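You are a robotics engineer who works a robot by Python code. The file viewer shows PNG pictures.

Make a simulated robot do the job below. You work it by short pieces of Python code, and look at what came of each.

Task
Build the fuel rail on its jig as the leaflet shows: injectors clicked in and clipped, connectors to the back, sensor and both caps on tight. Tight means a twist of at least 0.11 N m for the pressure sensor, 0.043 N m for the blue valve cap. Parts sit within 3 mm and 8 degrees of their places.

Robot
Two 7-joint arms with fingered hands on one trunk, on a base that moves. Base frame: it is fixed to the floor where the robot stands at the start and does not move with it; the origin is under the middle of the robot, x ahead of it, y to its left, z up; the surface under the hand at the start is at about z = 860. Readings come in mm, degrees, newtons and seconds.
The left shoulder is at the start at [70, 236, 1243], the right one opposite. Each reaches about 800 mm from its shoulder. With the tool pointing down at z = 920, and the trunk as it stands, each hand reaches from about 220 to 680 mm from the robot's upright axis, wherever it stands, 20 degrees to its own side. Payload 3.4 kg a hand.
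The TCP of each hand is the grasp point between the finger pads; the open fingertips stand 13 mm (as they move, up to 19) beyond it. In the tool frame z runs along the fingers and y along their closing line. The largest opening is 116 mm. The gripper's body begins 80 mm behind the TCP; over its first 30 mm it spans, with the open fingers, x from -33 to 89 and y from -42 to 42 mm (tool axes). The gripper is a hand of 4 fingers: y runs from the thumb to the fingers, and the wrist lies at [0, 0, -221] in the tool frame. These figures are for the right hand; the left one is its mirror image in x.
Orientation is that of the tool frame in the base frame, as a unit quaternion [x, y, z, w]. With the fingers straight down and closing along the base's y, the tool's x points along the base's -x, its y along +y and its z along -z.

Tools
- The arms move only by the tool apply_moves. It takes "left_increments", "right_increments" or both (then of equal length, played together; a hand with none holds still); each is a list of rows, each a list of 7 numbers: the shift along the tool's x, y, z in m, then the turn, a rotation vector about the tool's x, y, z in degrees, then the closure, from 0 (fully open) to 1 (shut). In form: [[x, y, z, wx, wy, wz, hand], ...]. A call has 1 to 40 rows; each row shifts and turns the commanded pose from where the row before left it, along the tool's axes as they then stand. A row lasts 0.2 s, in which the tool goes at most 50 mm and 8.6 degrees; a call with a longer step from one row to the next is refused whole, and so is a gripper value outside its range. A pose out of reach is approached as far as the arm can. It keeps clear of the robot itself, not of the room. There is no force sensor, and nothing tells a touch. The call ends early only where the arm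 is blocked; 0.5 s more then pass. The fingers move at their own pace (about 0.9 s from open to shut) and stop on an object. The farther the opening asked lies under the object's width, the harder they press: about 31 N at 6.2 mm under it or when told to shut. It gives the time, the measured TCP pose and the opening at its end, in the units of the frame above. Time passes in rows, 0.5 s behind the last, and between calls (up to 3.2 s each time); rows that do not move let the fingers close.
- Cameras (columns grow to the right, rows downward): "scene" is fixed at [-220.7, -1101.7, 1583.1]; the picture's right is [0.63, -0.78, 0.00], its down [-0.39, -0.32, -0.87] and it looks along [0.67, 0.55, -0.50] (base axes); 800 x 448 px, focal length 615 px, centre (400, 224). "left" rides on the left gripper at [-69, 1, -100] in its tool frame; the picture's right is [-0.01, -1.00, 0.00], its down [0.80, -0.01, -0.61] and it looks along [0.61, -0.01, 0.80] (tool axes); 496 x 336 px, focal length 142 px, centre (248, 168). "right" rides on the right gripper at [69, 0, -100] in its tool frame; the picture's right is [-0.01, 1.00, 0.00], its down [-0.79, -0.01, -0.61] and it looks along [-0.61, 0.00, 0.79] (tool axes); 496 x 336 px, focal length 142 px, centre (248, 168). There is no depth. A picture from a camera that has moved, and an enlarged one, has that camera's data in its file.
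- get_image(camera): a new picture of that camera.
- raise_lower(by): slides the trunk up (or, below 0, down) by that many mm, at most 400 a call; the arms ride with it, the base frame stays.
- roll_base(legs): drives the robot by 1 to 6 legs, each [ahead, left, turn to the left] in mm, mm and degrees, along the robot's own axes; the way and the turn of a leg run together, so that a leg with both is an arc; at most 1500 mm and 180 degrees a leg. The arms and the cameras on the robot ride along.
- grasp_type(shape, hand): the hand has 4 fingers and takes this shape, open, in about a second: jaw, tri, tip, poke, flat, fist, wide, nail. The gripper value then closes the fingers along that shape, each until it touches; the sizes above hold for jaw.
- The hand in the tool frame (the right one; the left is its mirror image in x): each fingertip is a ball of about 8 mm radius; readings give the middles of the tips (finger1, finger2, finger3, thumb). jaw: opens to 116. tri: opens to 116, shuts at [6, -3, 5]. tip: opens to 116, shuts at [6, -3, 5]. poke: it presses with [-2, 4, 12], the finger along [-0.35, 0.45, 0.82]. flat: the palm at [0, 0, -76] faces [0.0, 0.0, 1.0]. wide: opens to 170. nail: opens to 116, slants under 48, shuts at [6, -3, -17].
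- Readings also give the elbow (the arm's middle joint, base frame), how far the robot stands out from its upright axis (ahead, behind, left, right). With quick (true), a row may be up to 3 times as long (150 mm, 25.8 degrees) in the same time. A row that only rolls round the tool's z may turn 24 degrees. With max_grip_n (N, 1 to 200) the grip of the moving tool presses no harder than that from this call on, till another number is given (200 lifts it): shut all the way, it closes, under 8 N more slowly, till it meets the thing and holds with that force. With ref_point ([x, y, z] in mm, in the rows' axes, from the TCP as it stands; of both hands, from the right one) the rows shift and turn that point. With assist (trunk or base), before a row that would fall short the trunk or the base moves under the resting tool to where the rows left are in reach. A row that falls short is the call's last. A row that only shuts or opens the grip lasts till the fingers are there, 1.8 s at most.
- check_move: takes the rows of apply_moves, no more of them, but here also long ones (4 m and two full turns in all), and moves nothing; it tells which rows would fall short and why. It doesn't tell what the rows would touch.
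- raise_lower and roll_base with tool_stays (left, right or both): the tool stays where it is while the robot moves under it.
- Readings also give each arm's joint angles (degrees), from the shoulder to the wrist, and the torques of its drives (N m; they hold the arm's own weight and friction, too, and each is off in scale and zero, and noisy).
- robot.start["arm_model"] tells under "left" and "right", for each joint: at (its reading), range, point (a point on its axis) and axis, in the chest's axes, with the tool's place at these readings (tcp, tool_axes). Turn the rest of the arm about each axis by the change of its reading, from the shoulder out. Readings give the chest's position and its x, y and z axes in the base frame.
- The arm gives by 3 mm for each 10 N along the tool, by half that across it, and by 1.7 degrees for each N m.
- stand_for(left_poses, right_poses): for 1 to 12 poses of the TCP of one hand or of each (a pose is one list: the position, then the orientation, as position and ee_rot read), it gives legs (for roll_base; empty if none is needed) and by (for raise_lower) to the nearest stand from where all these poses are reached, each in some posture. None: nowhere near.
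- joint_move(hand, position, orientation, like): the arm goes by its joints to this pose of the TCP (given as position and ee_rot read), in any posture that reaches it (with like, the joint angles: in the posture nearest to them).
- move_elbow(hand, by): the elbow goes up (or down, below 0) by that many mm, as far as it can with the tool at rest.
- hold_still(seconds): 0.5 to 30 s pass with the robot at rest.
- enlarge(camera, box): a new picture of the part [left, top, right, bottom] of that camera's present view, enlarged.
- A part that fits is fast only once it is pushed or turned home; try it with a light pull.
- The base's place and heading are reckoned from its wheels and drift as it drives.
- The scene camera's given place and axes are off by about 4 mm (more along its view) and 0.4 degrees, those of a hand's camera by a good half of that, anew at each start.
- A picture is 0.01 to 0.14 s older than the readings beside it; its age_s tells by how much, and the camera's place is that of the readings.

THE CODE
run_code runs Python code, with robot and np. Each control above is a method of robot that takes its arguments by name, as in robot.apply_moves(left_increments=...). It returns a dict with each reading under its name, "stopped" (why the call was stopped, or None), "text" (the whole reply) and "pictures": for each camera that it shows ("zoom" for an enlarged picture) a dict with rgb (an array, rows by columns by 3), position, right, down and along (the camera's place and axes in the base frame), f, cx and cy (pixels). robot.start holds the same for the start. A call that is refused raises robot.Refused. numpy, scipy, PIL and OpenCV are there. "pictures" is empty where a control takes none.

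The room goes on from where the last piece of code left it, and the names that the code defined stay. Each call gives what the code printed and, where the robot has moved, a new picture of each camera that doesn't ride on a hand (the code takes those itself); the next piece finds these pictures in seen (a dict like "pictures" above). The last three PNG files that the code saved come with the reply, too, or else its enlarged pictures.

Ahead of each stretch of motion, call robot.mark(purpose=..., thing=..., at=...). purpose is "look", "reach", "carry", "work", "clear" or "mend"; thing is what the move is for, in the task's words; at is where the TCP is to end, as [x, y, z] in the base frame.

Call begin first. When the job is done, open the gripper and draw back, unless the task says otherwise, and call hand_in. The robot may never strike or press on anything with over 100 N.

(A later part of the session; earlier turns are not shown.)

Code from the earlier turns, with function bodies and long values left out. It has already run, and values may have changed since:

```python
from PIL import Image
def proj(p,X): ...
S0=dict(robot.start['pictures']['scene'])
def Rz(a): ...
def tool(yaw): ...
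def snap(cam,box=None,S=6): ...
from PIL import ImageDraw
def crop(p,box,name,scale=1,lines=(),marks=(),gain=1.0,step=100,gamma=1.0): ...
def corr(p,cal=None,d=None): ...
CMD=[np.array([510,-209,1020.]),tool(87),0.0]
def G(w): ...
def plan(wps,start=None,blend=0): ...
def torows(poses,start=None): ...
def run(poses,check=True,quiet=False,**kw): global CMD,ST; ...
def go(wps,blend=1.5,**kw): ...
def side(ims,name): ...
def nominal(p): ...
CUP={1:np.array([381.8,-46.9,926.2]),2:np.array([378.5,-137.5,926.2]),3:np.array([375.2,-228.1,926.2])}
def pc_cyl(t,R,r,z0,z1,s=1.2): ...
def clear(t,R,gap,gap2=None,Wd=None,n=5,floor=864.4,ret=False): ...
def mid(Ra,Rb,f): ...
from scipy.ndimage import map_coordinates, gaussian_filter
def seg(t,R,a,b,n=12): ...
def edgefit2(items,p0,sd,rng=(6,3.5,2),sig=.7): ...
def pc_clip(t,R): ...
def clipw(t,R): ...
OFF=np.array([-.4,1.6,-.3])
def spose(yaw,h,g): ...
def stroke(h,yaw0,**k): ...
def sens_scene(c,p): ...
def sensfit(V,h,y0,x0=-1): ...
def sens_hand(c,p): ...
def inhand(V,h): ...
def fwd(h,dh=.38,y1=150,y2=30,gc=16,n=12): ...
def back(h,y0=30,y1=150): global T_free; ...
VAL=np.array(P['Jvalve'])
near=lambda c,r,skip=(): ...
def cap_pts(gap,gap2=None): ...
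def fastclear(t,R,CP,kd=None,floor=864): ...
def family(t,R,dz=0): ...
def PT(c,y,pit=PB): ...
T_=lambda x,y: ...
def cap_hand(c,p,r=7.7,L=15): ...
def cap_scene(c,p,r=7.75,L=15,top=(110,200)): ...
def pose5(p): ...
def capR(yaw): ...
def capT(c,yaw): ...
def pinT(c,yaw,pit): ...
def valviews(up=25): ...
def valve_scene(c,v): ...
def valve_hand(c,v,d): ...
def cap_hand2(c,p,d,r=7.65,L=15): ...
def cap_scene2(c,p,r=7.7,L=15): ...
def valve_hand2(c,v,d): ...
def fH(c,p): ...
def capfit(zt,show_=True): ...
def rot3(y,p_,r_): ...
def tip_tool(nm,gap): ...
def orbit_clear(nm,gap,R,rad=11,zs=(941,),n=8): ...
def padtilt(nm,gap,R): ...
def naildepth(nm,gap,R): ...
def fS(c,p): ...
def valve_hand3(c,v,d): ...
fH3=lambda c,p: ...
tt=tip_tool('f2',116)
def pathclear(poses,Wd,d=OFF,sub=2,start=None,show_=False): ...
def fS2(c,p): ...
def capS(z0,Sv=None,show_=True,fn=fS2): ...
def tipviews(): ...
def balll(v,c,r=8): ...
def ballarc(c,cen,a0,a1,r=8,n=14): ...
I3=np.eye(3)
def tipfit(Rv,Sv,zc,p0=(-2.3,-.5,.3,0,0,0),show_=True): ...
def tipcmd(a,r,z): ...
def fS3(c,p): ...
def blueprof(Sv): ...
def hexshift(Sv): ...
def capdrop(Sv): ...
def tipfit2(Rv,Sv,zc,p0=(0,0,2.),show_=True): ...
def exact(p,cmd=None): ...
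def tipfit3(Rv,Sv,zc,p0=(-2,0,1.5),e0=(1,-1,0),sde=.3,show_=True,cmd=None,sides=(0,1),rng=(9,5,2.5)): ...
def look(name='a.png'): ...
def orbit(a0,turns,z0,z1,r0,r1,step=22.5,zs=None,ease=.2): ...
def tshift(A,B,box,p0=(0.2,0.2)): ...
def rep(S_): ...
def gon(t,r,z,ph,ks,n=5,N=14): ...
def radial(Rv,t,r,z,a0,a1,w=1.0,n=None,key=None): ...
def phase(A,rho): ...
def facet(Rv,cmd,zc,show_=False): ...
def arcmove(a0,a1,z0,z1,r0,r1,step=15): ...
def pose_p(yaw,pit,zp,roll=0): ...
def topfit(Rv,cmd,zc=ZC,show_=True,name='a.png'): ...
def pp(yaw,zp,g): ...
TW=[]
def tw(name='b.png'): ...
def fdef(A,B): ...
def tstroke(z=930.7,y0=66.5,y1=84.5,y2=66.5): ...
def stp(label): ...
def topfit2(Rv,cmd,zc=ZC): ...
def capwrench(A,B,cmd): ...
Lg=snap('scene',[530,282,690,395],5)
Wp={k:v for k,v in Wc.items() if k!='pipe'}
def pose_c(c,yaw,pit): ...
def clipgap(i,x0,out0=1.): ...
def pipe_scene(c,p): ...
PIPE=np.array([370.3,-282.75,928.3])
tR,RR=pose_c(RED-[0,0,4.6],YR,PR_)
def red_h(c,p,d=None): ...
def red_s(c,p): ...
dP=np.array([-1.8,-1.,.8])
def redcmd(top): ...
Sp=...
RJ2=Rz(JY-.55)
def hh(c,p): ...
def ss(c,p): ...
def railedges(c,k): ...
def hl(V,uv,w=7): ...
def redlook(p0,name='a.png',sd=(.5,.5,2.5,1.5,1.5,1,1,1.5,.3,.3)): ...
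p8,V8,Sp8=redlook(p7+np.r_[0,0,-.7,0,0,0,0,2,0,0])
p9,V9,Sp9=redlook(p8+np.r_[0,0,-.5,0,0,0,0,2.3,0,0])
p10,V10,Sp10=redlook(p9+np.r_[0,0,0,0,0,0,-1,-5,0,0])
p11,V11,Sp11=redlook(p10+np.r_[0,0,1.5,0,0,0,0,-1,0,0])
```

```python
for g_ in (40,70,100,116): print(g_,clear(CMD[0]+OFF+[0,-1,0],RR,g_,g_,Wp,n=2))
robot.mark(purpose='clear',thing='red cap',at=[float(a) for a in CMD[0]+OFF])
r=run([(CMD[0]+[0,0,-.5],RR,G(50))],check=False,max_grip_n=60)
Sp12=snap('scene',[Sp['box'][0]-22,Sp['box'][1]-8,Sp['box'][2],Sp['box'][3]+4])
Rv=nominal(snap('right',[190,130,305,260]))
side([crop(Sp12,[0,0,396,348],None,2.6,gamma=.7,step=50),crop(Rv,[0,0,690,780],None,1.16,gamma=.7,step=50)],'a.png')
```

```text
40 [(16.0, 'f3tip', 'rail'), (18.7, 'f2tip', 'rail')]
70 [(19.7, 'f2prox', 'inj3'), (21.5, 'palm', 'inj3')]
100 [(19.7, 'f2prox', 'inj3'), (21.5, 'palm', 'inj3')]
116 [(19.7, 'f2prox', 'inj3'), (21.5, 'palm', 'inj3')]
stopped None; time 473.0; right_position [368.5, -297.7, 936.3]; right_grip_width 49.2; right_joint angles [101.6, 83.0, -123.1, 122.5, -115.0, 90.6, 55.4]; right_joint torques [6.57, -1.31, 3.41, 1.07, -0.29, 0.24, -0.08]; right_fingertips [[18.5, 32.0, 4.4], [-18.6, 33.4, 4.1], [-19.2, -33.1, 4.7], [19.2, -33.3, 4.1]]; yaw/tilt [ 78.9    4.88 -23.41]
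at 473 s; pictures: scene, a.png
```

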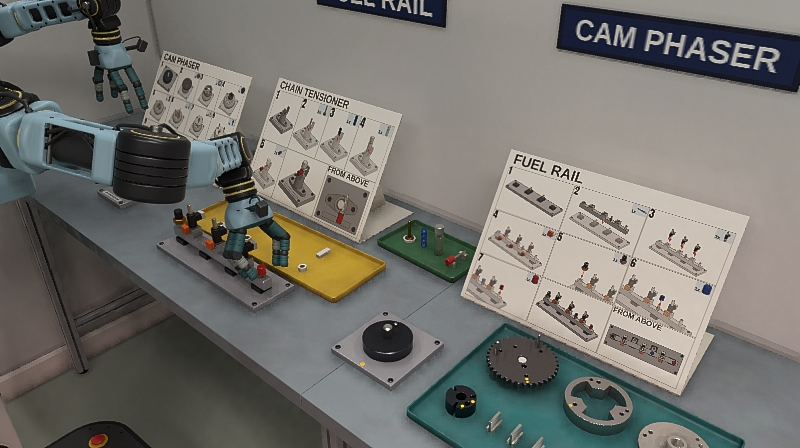

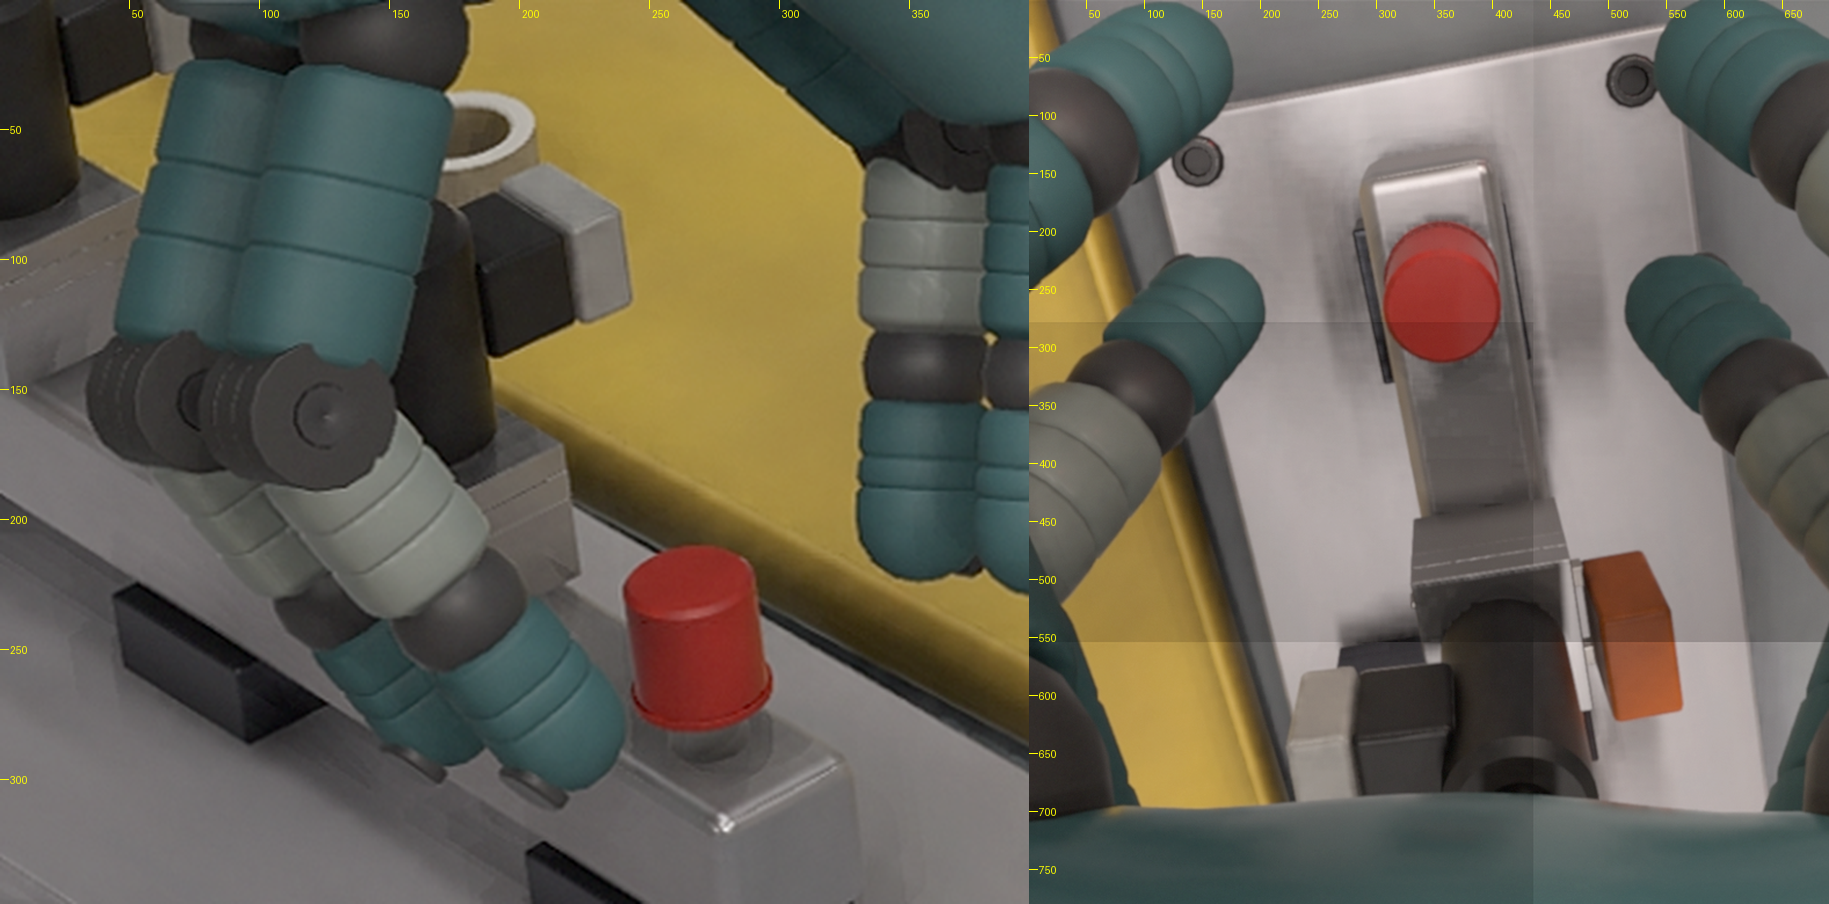

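```python
V=exact(Rv,CMD); dh_=np.array([-.2,-1.0,.3])
def fn(c,p):
    tk=CUP[3]+[p[0],p[1],0]-dh_; t=tk+RJ2@[-12-p[2],p[3],-7.5]; R=RJ2@Rz(p[4])
    L=[seg(tk,RJ2,[-11,-12,0],[11,-12,0]),seg(tk,RJ2,[12,-12,-1],[12,-12,-18]),seg(tk,RJ2,[-12,-11,0],[-12,-3,0]),seg(tk,RJ2,[-12,-12,-10],[-12,-12,-19])]
    L+=[seg(t,R,[-9.8,-7,16.8],[-9.8,7,16.8]),seg(t,R,[0,-7,16.8],[0,7,16.8]),seg(t,R,[-9,8.4,16.8],[-1,8.4,16.8]),seg(t,R,[-9,-8.4,0],[-1,-8.4,0]),seg(t,R,[-9.8,-8.4,1],[-9.8,-8.4,15]),seg(t,R,[0,-8.4,4],[0,-8.4,15])]
    return L
p,e=edgefit2([(V,fn)],[-1.8,-.3,1.8,0,0],[1.5,1.5,1.5,.3,1],rng=(8,4,2)); print(p,e)
side([crop(V,[400,420,590,660],None,4,gamma=.7,step=20),crop(V,[400,420,590,660],None,4,gamma=.7,step=20,lines=fn(corr(V),p))],'a.png')
```

```text
resid [-0.2, -0.6, -1.6, 0.0, 0.6, -0.1, -0.3, 3.4, -1.1, -0.6]
[-1.51 -0.16  2.12  0.14  1.31] [0.04 0.05 0.05 0.09 0.36]
at 473 s; pictures: a.png
```

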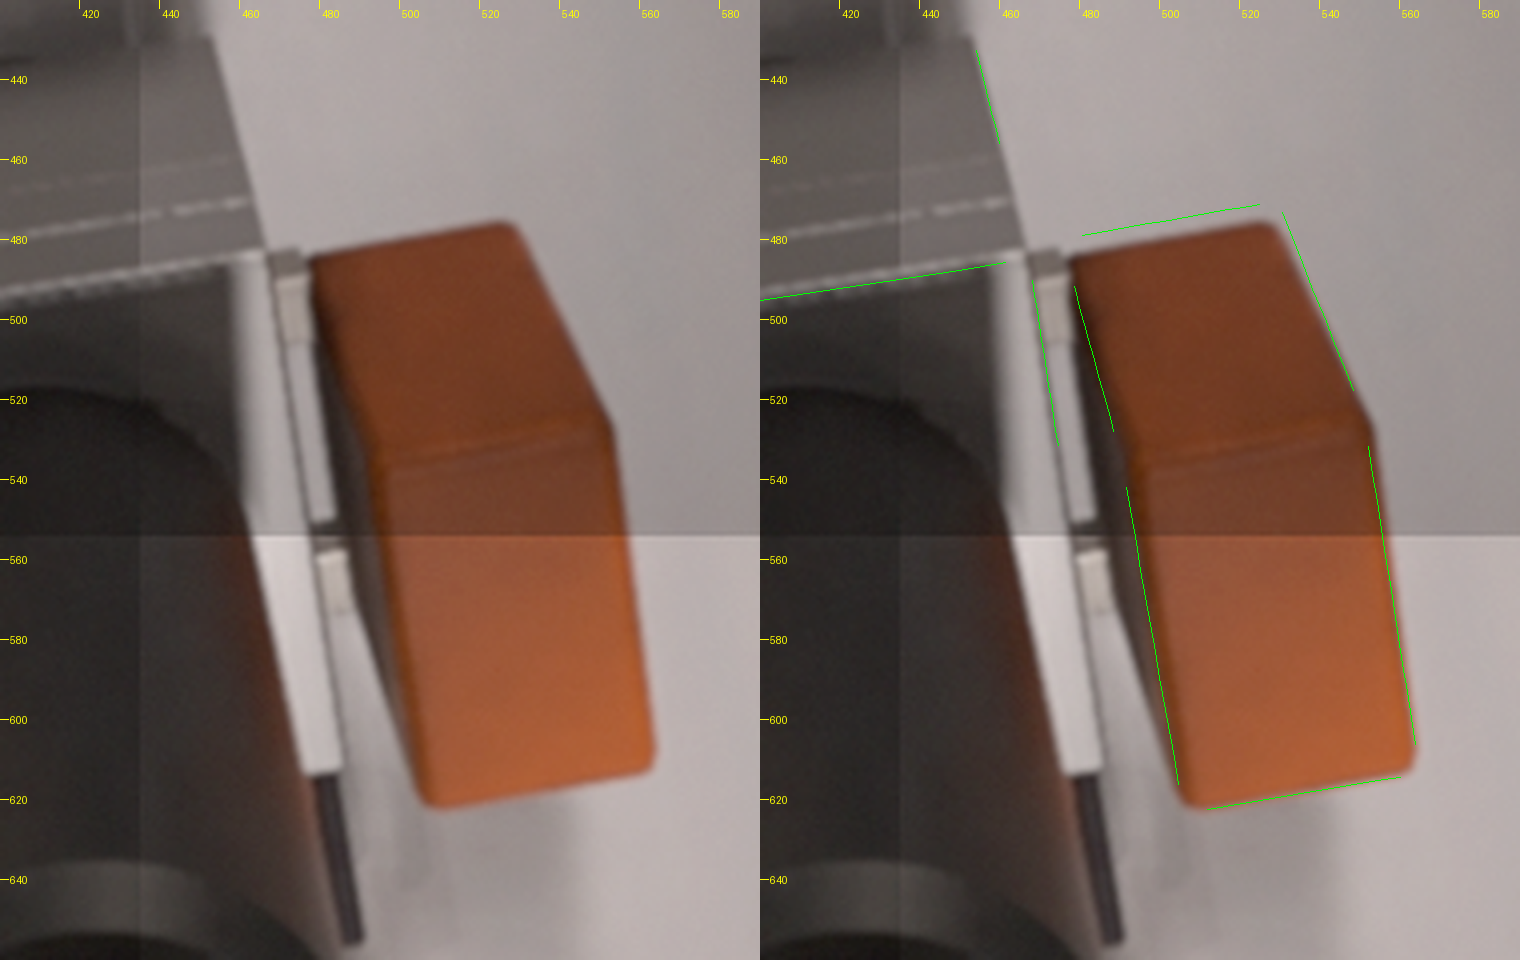

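```python
V2=exact(TW[-3][2],TW[-3][4]); dh2=np.array([-1.1,-1.9,1.])
def fn2(c,p):
    tk=CUP[2]+[p[0],p[1],0]-dh2; t=tk+RJ2@[-12-p[2],p[3],-7.5]; R=RJ2@Rz(p[4])
    L=[seg(tk,RJ2,[-11,-12,0],[11,-12,0]),seg(tk,RJ2,[12,-11,0],[12,-7,0]),seg(tk,RJ2,[-12,-11,0],[-12,-8,0])]
    L+=[seg(t,R,[-9.8,-7,16.8],[-9.8,4,16.8]),seg(t,R,[0,-7,16.8],[0,4,16.8]),seg(t,R,[-9,-8.4,16.8],[-1,-8.4,16.8])]
    return L
p,e=edgefit2([(V2,fn2)],[-.8,-.3,1.3,0,0],[1.5,1.5,1.5,.3,1],rng=(8,4,2)); print(p,e)
side([crop(V2,[220,390,490,540],None,3.4,gamma=.7,step=20),crop(V2,[220,390,490,540],None,3.4,gamma=.7,step=20,lines=fn2(corr(V2),p))],'a.png')
```

```text
resid [-0.2, 1.4, -0.6, 0.5, -0.8, 0.0]
[-2.04 -1.22  0.61  0.5   0.48] [0.05 0.05 0.07 0.07 0.42]
at 473 s; pictures: a.png
```

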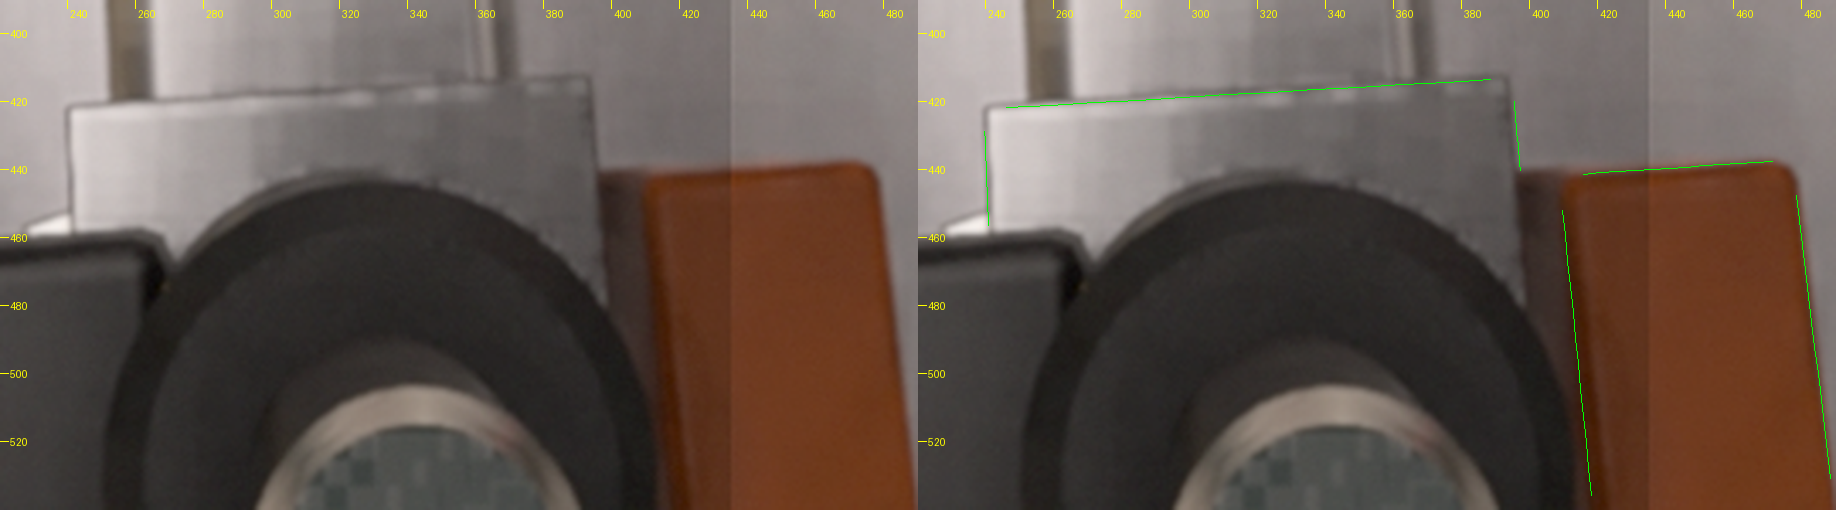

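```python
Wm=dict(Wp); Wm['redcap']=pc_cyl(np.r_[PIPE[:2],0],I3,8.5,914,930.6); Wm['clip3']=pc_clip(CUP[3]+[-1.6,-.2,0]+RJ2@[-14.1,0,-7.5],RJ2)
Rm=rot3(87.4,10,-7); dM=np.array([-.3,-1.0,.5])
hc=CUP[3]+[-1.6,-.2,0]+RJ2@[-12-2.1-9.8,0,-1.7]; uJ=RJ2[:,0]; print(hc)
def mcmd(s,dz=0): return hc+uJ*(s-8)+[0,0,dz]-Rm@tt-OFF-dM
print(clear(mcmd(3.5)+OFF+dM,Rm,116,116,Wm,n=6))
p0,R0,_=CMD
wps=[((p0+mcmd(-12,4))/2+[-6,-4,4],mid(R0,Rm,.5),0,14,4),(mcmd(-12,2),Rm,0,14,4),(mcmd(-4),Rm,0,6,4)]
PP_=plan(wps,blend=1.5)
pc=pathclear(PP_,Wm,d=OFF+dM); print(len(PP_),pc[1::2])
c=robot.check_move(right_increments=torows(PP_))['text']; print(c)
```

```text
[ 349.73 -227.19  924.5 ]
[(-5.2, 'f2tip', 'clip3'), (-1.6, 'f2mid', 'clip3'), (4.7, 'f2prox', 'inj3'), (6.8, 'f2mid', 'inj3'), (6.9, 'f2knuckle', 'inj3'), (9.3, 'f2tip', 'cup3')]
8 [(20.4, 0, 'f2prox', 'inj3'), (22.4, 1, 'f2prox', 'inj3'), (24.4, 2, 'f2prox', 'inj3'), (21.6, 3, 'f2mid', 'clip3'), (15.3, 4, 'f2mid', 'clip3'), (9.4, 5, 'f2mid', 'clip3'), (4.2, 6, 'f2tip', 'clip3'), (2.2, 7, 'f2tip', 'clip3')]
every row is in reach
right fingertips at the last pose, as now bent (base frame): [[370.0, -265.0, 935.0], [371.0, -227.0, 929.0], [436.0, -229.0, 936.0], [434.0, -266.0, 944.0]]
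at 473 s; pictures: scene
```

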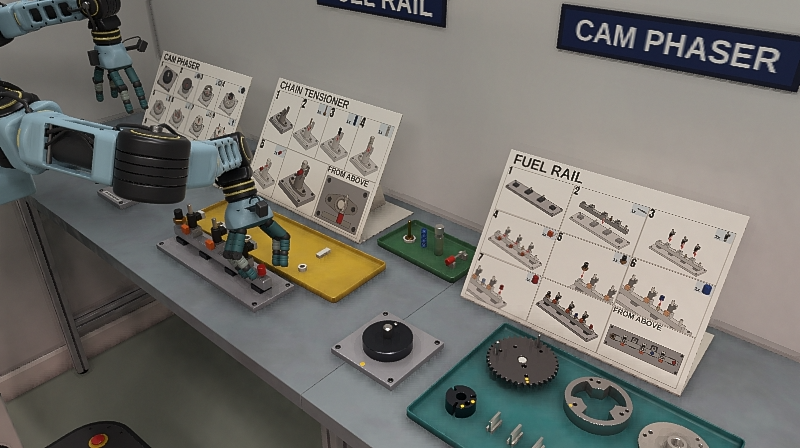

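```python
GM=84; ttm=tip_tool('f2',GM); Rm=rot3(87.4,10,-8)
def mcmd(s,dz=0): return hc+uJ*(s-8)+[0,0,dz]-Rm@ttm-OFF-dM
print(clear(mcmd(3.5)+OFF+dM,Rm,GM,GM,Wm,n=6))
wps=[((p0+mcmd(-12,4))/2+[-3,-4,3],mid(R0,Rm,.5),G(GM),14,4),(mcmd(-12,2),Rm,G(GM),14,4),(mcmd(-4),Rm,G(GM),6,4)]
PP_=plan(wps,blend=1.5)
pc=pathclear(PP_,Wm,d=OFF+dM); print(len(PP_),pc[1::2])
c=robot.check_move(right_increments=torows(PP_))['text']; print(c)
if min(a[0] for a in pc)>3 and 'every row is in reach' in c and clear(mcmd(3.5)+OFF+dM,Rm,GM,GM,{k:v for k,v in Wm.items() if k!='clip3'},n=1)[0][0]>4:
    robot.mark(purpose='mend',thing='third clip: press it home again after it crept out 2 mm',at=[float(a) for a in mcmd(3.5)+OFF+dM])
    r=run(PP_)
    c=proj(corr(S0),CUP[3]); Sv=snap('scene',[int(c[0])-32,int(c[1])-22,int(c[0])+18,int(c[1])+18]); Rv=nominal(snap('right',[235,140,330,215])); V=exact(Rv,CMD)
    bc=CMD[0]+OFF+dM+Rm@ttm; cw=clipw(CUP[3]+[-1.6,-.2,0]+RJ2@[-14.1,0,-7.5],RJ2)
    side([crop(V,[0,0,570,450],None,1.7,gamma=.7,step=50,lines=[np.array(a)-dM for a in cw]),crop(Sv,[0,0,300,240],None,3,gamma=.7,step=50,lines=balll(Sv,bc))],'a.png')
```

```text
[(-3.8, 'f2tip', 'clip3'), (0.2, 'f2mid', 'clip3'), (9.7, 'f2tip', 'cup3'), (12.6, 'f2tip', 'inj3'), (13.2, 'f2mid', 'inj3'), (15.7, 'f1tip', 'redcap')]
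8 [(18.7, 0, 'f3tip', 'redcap'), (20.6, 1, 'f2mid', 'clip3'), (18.4, 2, 'f3mid', 'inj3'), (13.7, 3, 'f3mid', 'inj3'), (13.0, 4, 'f3mid', 'inj3'), (10.3, 5, 'f2tip', 'clip3'), (5.7, 6, 'f2tip', 'clip3'), (3.7, 7, 'f2tip', 'clip3')]
every row is in reach
right fingertips at the last pose, as now bent (base frame): [[354.0, -264.0, 933.0], [355.0, -227.0, 927.0], [420.0, -228.0, 935.0], [418.0, -266.0, 943.0]]
stopped None; time 475.0; right_position [387.1, -247.0, 939.5]; right_grip_width 83.1; right_joint angles [101.5, 89.9, -120.5, 129.9, -115.5, 77.1, 46.7]; right_joint torques [5.16, -1.2, 3.47, 0.94, -0.35, -0.1, -0.12]; right_fingertips [[19.0, 50.8, 5.0], [-19.9, 49.2, 4.6], [-18.9, -48.8, 5.0], [18.9, -50.3, 4.6]]; yaw/tilt [ 87.61  -7.52 -10.33]
at 475 s; pictures: scene, a.png
```

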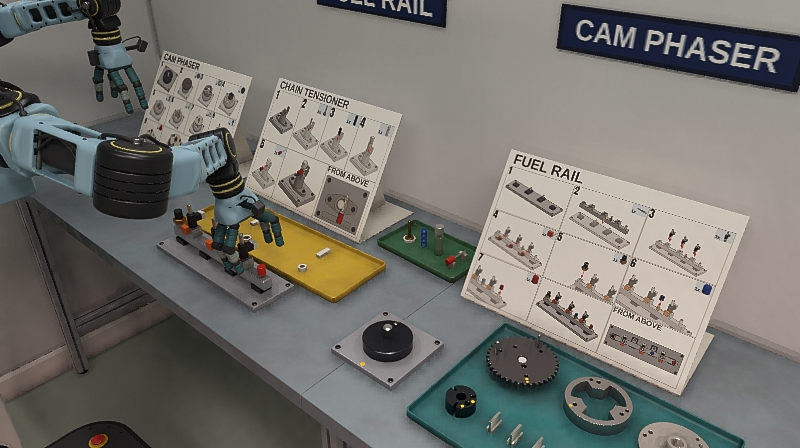

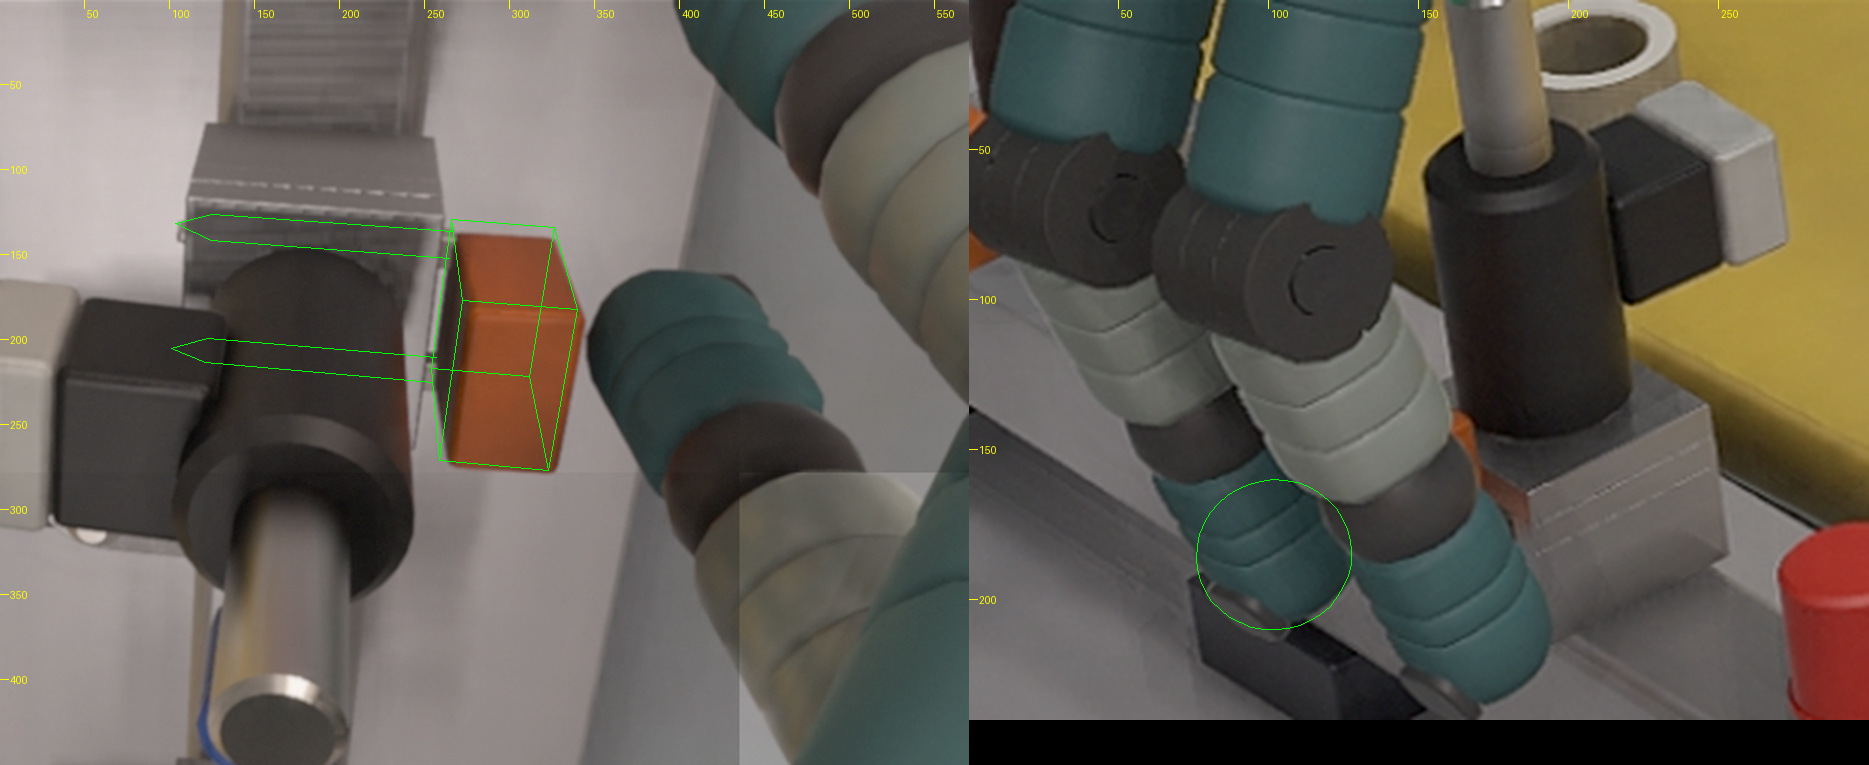

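```python
r=go([(mcmd(2.9),Rm,G(GM),2,4)],blend=1)
Rv_b=nominal(snap('right',[235,140,330,215])); Vb=exact(Rv_b,CMD)
side([crop(V,[60,60,450,330],None,2.35,gamma=.7,step=50),crop(Vb,[60,60,450,330],None,2.35,gamma=.7,step=50)],'a.png')
```

```text
stopped None; time 476.4; right_position [392.6, -246.0, 939.0]; right_grip_width 83.2; right_joint angles [101.4, 88.6, -120.2, 128.5, -114.9, 76.7, 46.7]; right_joint torques [5.72, -2.06, 3.63, 0.9, -0.38, -0.16, -0.07]; right_fingertips [[19.0, 50.8, 5.0], [-18.9, 51.5, 3.3], [-18.9, -48.8, 5.0], [18.9, -50.3, 4.6]]; yaw/tilt [ 87.53  -7.51 -10.32]
at 476 s; pictures: scene, a.png
```

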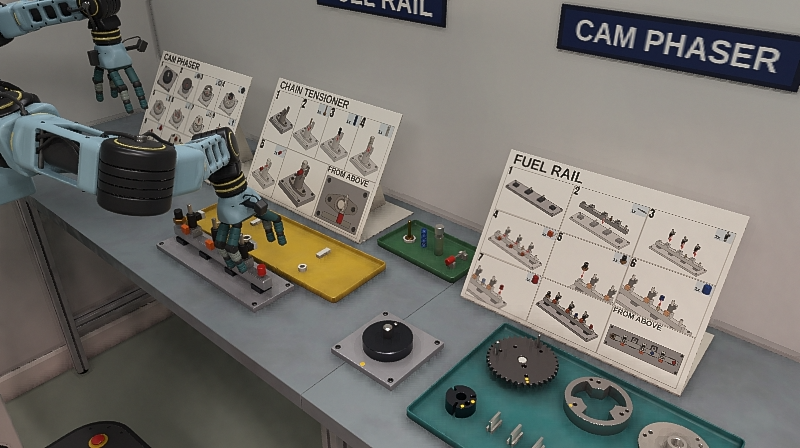

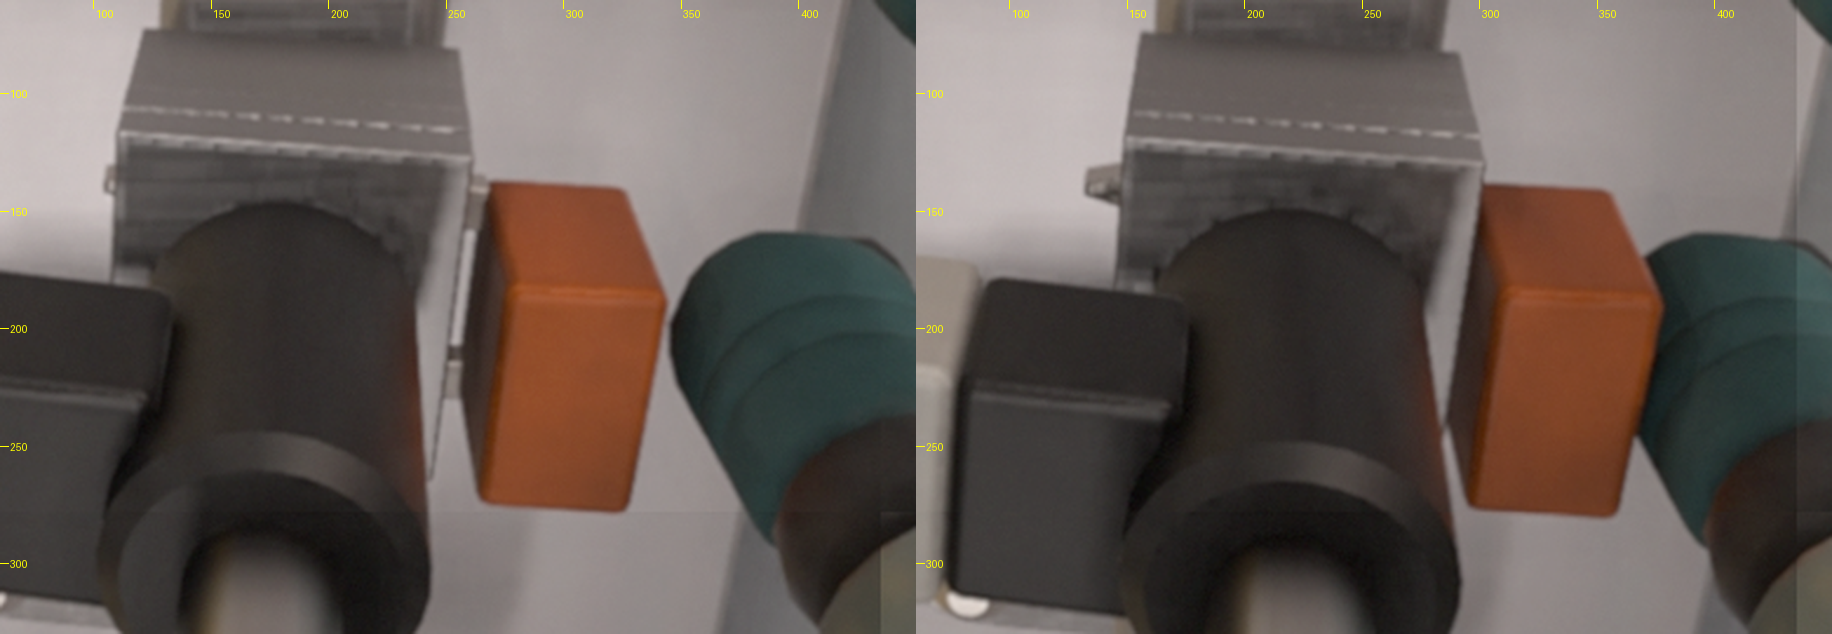

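```python
Wm['clip3']=pc_clip(CUP[3]+[-1.6,-.2,0]+RJ2@[-12.3,0,-7.5],RJ2)
pe=np.array([415,-250,1100.])
wps=[(mcmd(-6,4),Rm,G(95),5,4),(mcmd(-6,70),Rm,0,20,4),(pe,tool(87),0,28,4)]
PP_=plan(wps,blend=1.5)
pc=pathclear(PP_,Wm,d=OFF+dM); print(len(PP_),pc[1::2])
c=robot.check_move(right_increments=torows(PP_))['text']; print(c)
if min(a[0] for a in pc[4:])>5 and 'every row is in reach' in c:
    robot.mark(purpose='clear',thing='finished fuel rail',at=[float(a) for a in pe])
    r=run(PP_)
    Sw4=snap('scene',[150,190,300,310],6); crop(Sw4,[0,0,900,720],'a.png',1.5,gamma=.75,step=0)
```

```text
11 [(0.9, 0, 'f2tip', 'clip3'), (6.7, 1, 'f2tip', 'clip3'), (12.5, 2, 'f2tip', 'clip3'), (18.8, 3, 'f2tip', 'clip3'), (32.3, 4, 'f2tip', 'clip3'), (40.7, 5, 'f2tip', 'inj3'), (45.3, 6, 'f2tip', 'inj3'), (58.6, 7, 'f2tip', 'inj3'), (79.6, 8, 'f2tip', 'inj3'), (100.6, 9, 'f2tip', 'inj3'), (109.2, 10, 'f2tip', 'inj3')]
every row is in reach
right fingertips at the last pose, as now bent (base frame): [[364.0, -266.0, 1095.0], [365.0, -228.0, 1096.0], [464.0, -233.0, 1095.0], [463.0, -271.0, 1096.0]]
stopped None; time 479.1; right_position [414.2, -249.9, 1099.7]; right_grip_width 115.0; right_joint angles [112.6, 85.0, -99.8, 114.8, -82.8, 100.6, 33.4]; right_joint torques [6.39, -3.66, 4.19, -0.37, -0.11, -0.05, -0.12]; right_fingertips [[19.0, 66.4, 5.6], [-19.5, 65.9, 5.3], [-19.8, -66.0, 4.8], [19.1, -65.6, 3.8]]; yaw/tilt [87.08  0.08  0.08]
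at 479 s; pictures: scene, a.png
```

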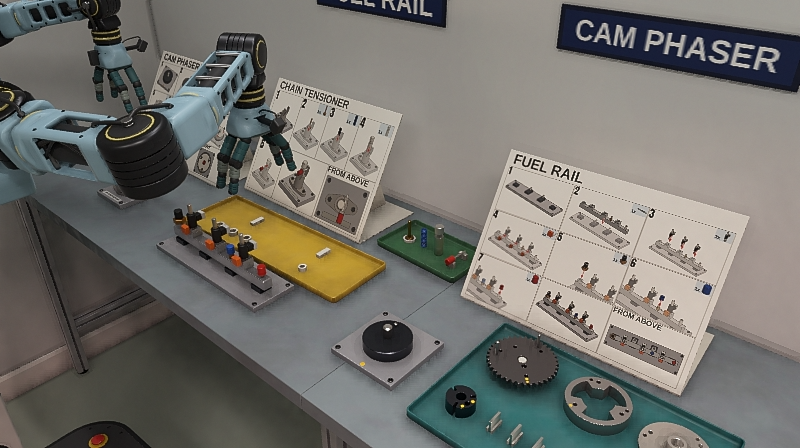

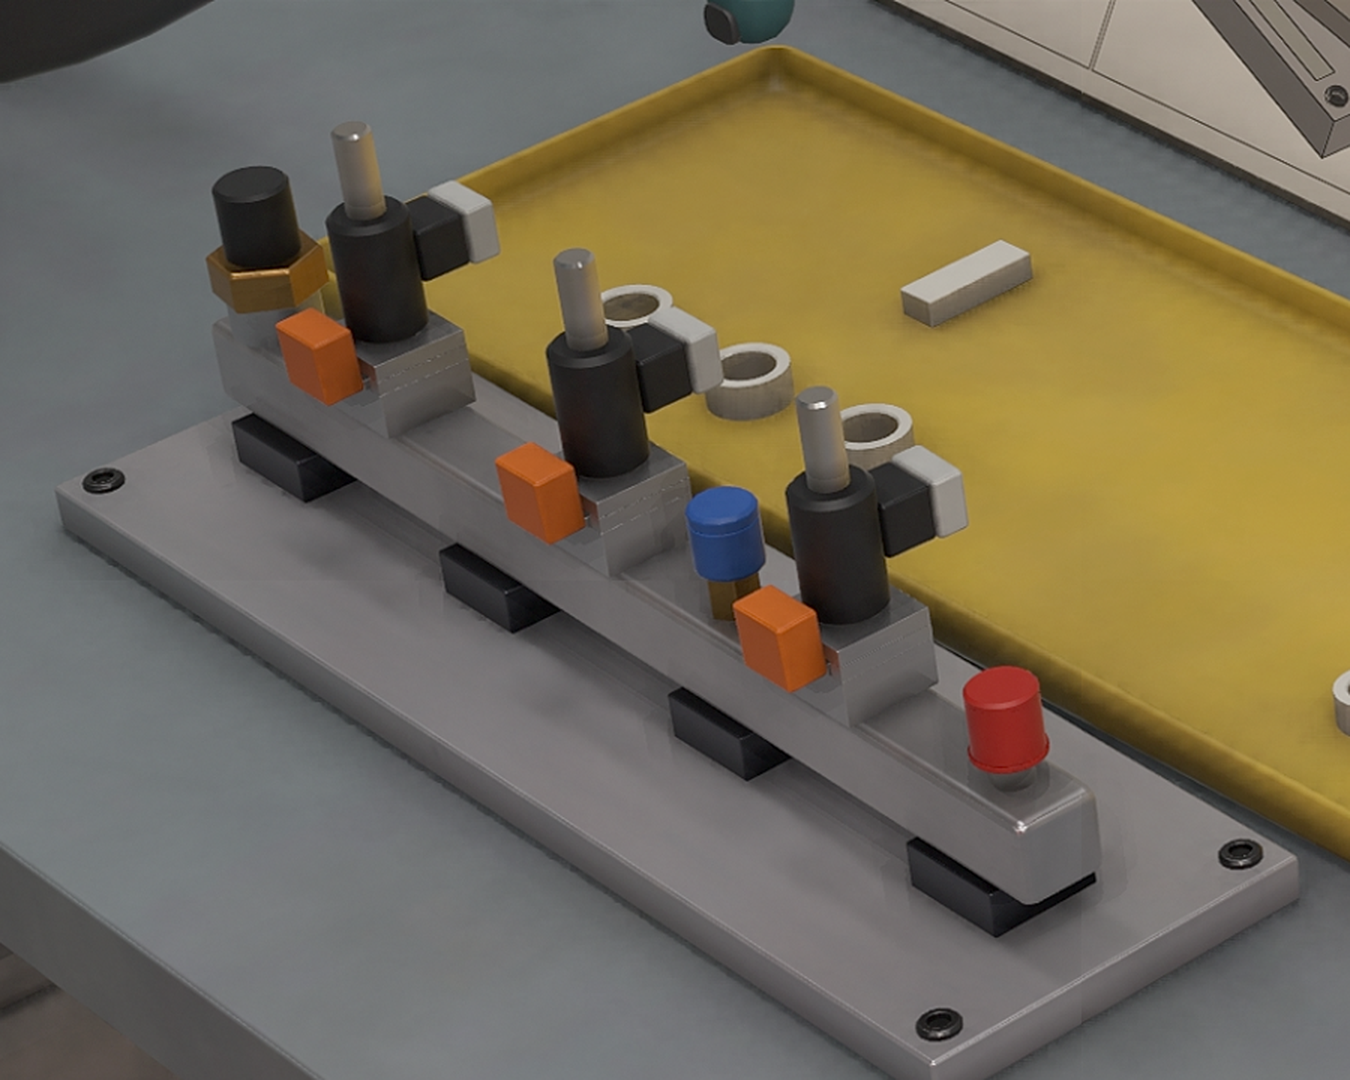

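```python
for i,x0 in ((1,.3),(2,-.7),(3,-1.5)): clipgap(i,x0,.8)
c=proj(corr(S0),VAL); Sv=snap('scene',[int(c[0])-22,int(c[1])-32,int(c[0])+22,int(c[1])+14]); rep(Sv)
Rf=nominal(snap('right',[225,55,310,250],6)); V=exact(Rf,CMD); c=corr(V)
def ortho(c,V,z,s=4):
    us,vs=np.meshgrid(np.arange(-45,55,1/s),np.arange(120,-180,-1/s)); X=(np.stack([us,vs,0*us],-1).reshape(-1,3)@RJ2.T)+[CUP[2][0],CUP[2][1],z]
    uv=proj(c,X)-.5; im=np.stack([map_coordinates(V['rgb'][...,k].astype(float),[uv[:,1],uv[:,0]],order=1) for k in range(3)],-1).reshape(us.shape+(3,))
    return Image.fromarray((255*(im/255)**.7).astype(np.uint8))
o=ortho(c,V,955).rotate(90,expand=True); d_=ImageDraw.Draw(o)
o.resize((1800,600),Image.LANCZOS).save('a.png')
side([crop(Lg,[20,40,360,310],None,2.6,gamma=.8,step=0),crop(Sw4,[20,60,880,720],None,1.06,gamma=.75,step=0)],'b.png')
```

```text
resid [0.3, 0.1, 0.7, 0.5, -0.1, 0.2, -0.8, -0.9, 1.1, 0.7]
1 [ 0.35 -0.6   1.45  0.18 -1.72] [0.11 0.15 0.14 0.21 0.67]
  resid [0.6, -0.2, 0.4, 0.6, -0.0, 0.1, -1.0, -1.3, 1.2, 0.8]
2 [-0.95 -0.86  1.29 -0.07 -2.42] [0.11 0.16 0.13 0.2  0.65]
  resid [0.1, 0.1, 0.4, 0.7, 0.0, 0.2, -1.0, -1.0, 1.2, 0.9]
3 [-1.91 -0.56  0.85  0.2  -2.1 ] [0.09 0.12 0.13 0.19 0.74]
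raw drop 3.25 clip [-0.41  0.41] inj [-1.27 -0.93]
at 479 s; pictures: a.png, b.png
```

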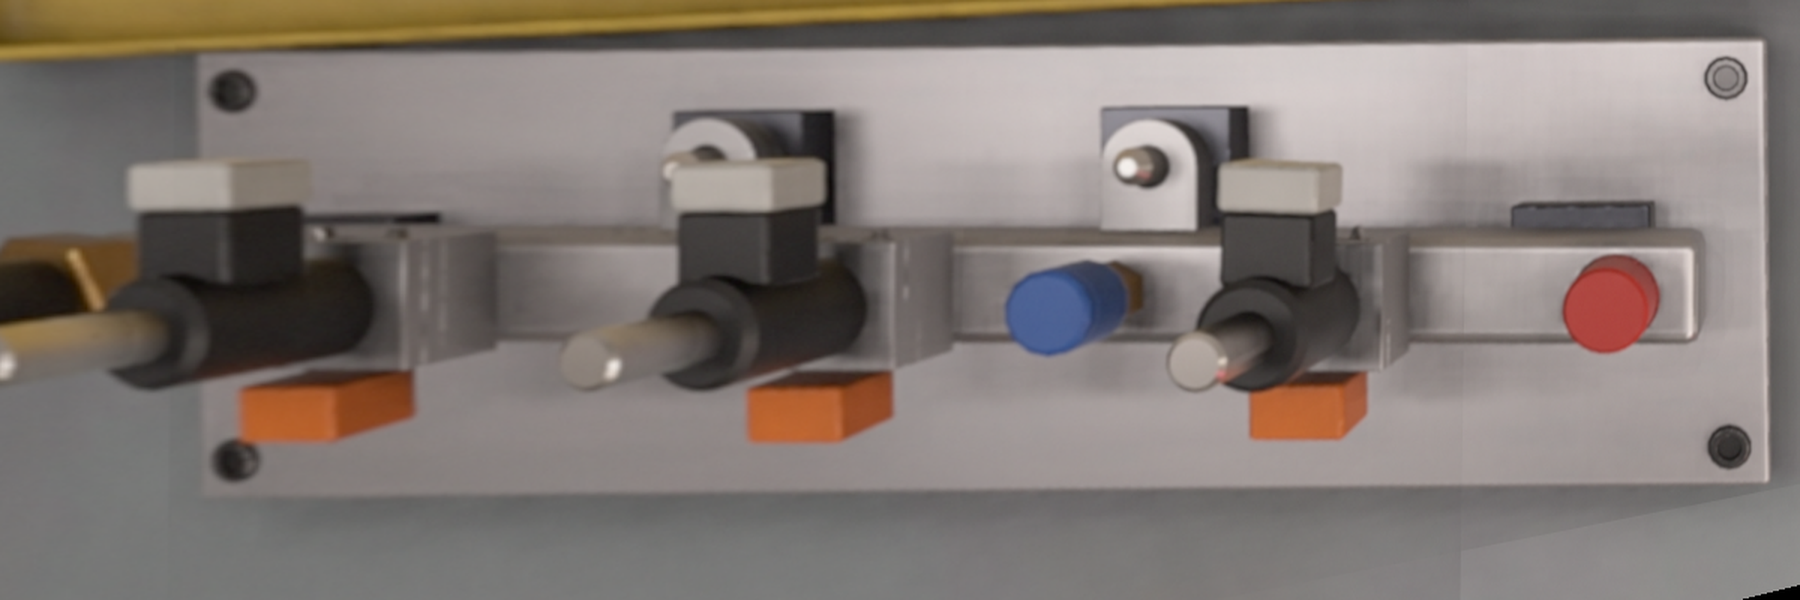

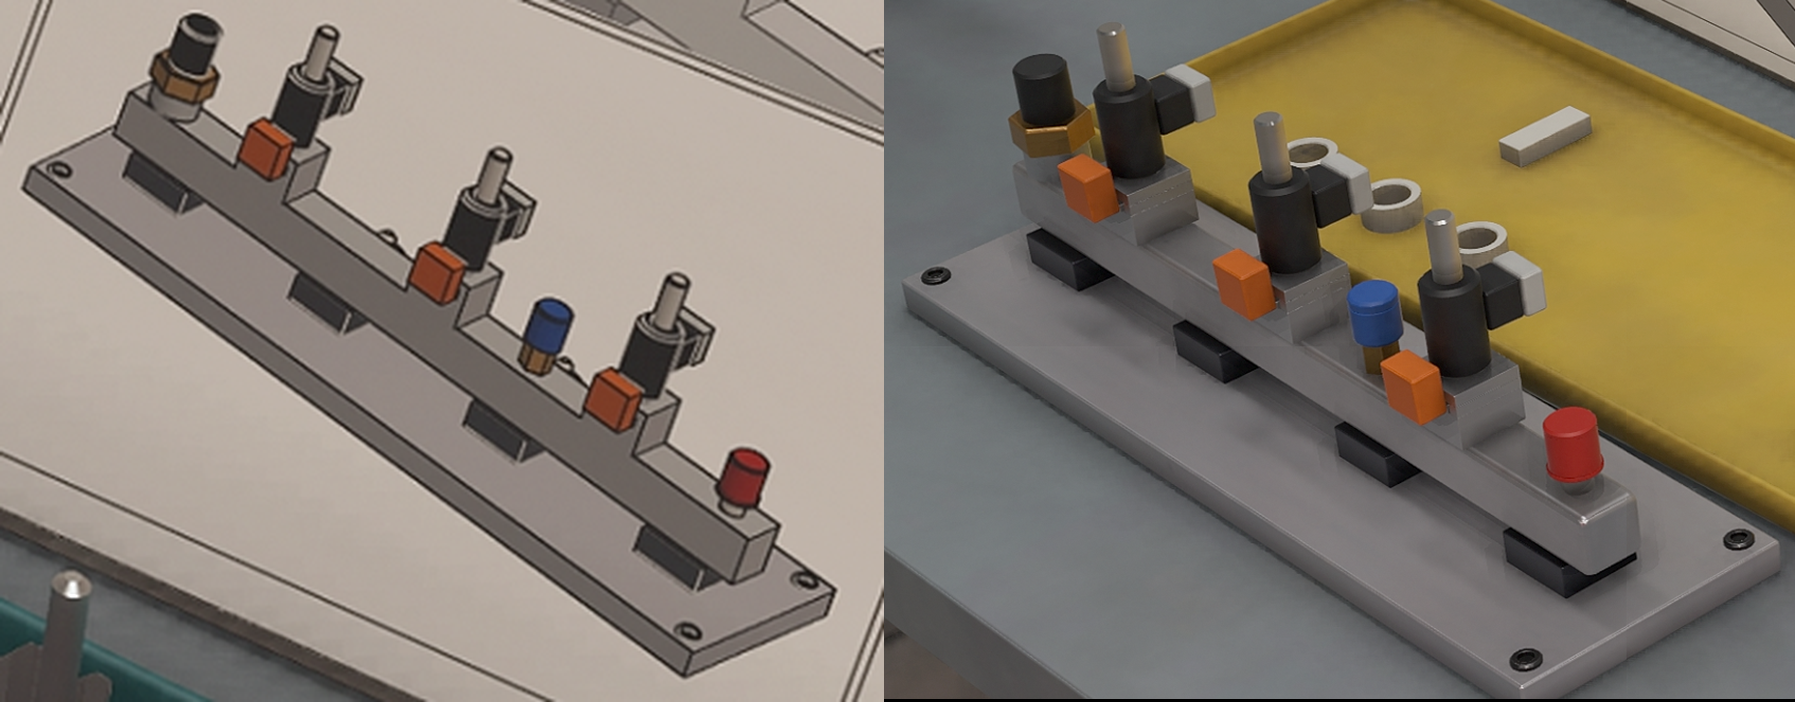

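Request:
hand_in()

```text
Handed in.
```

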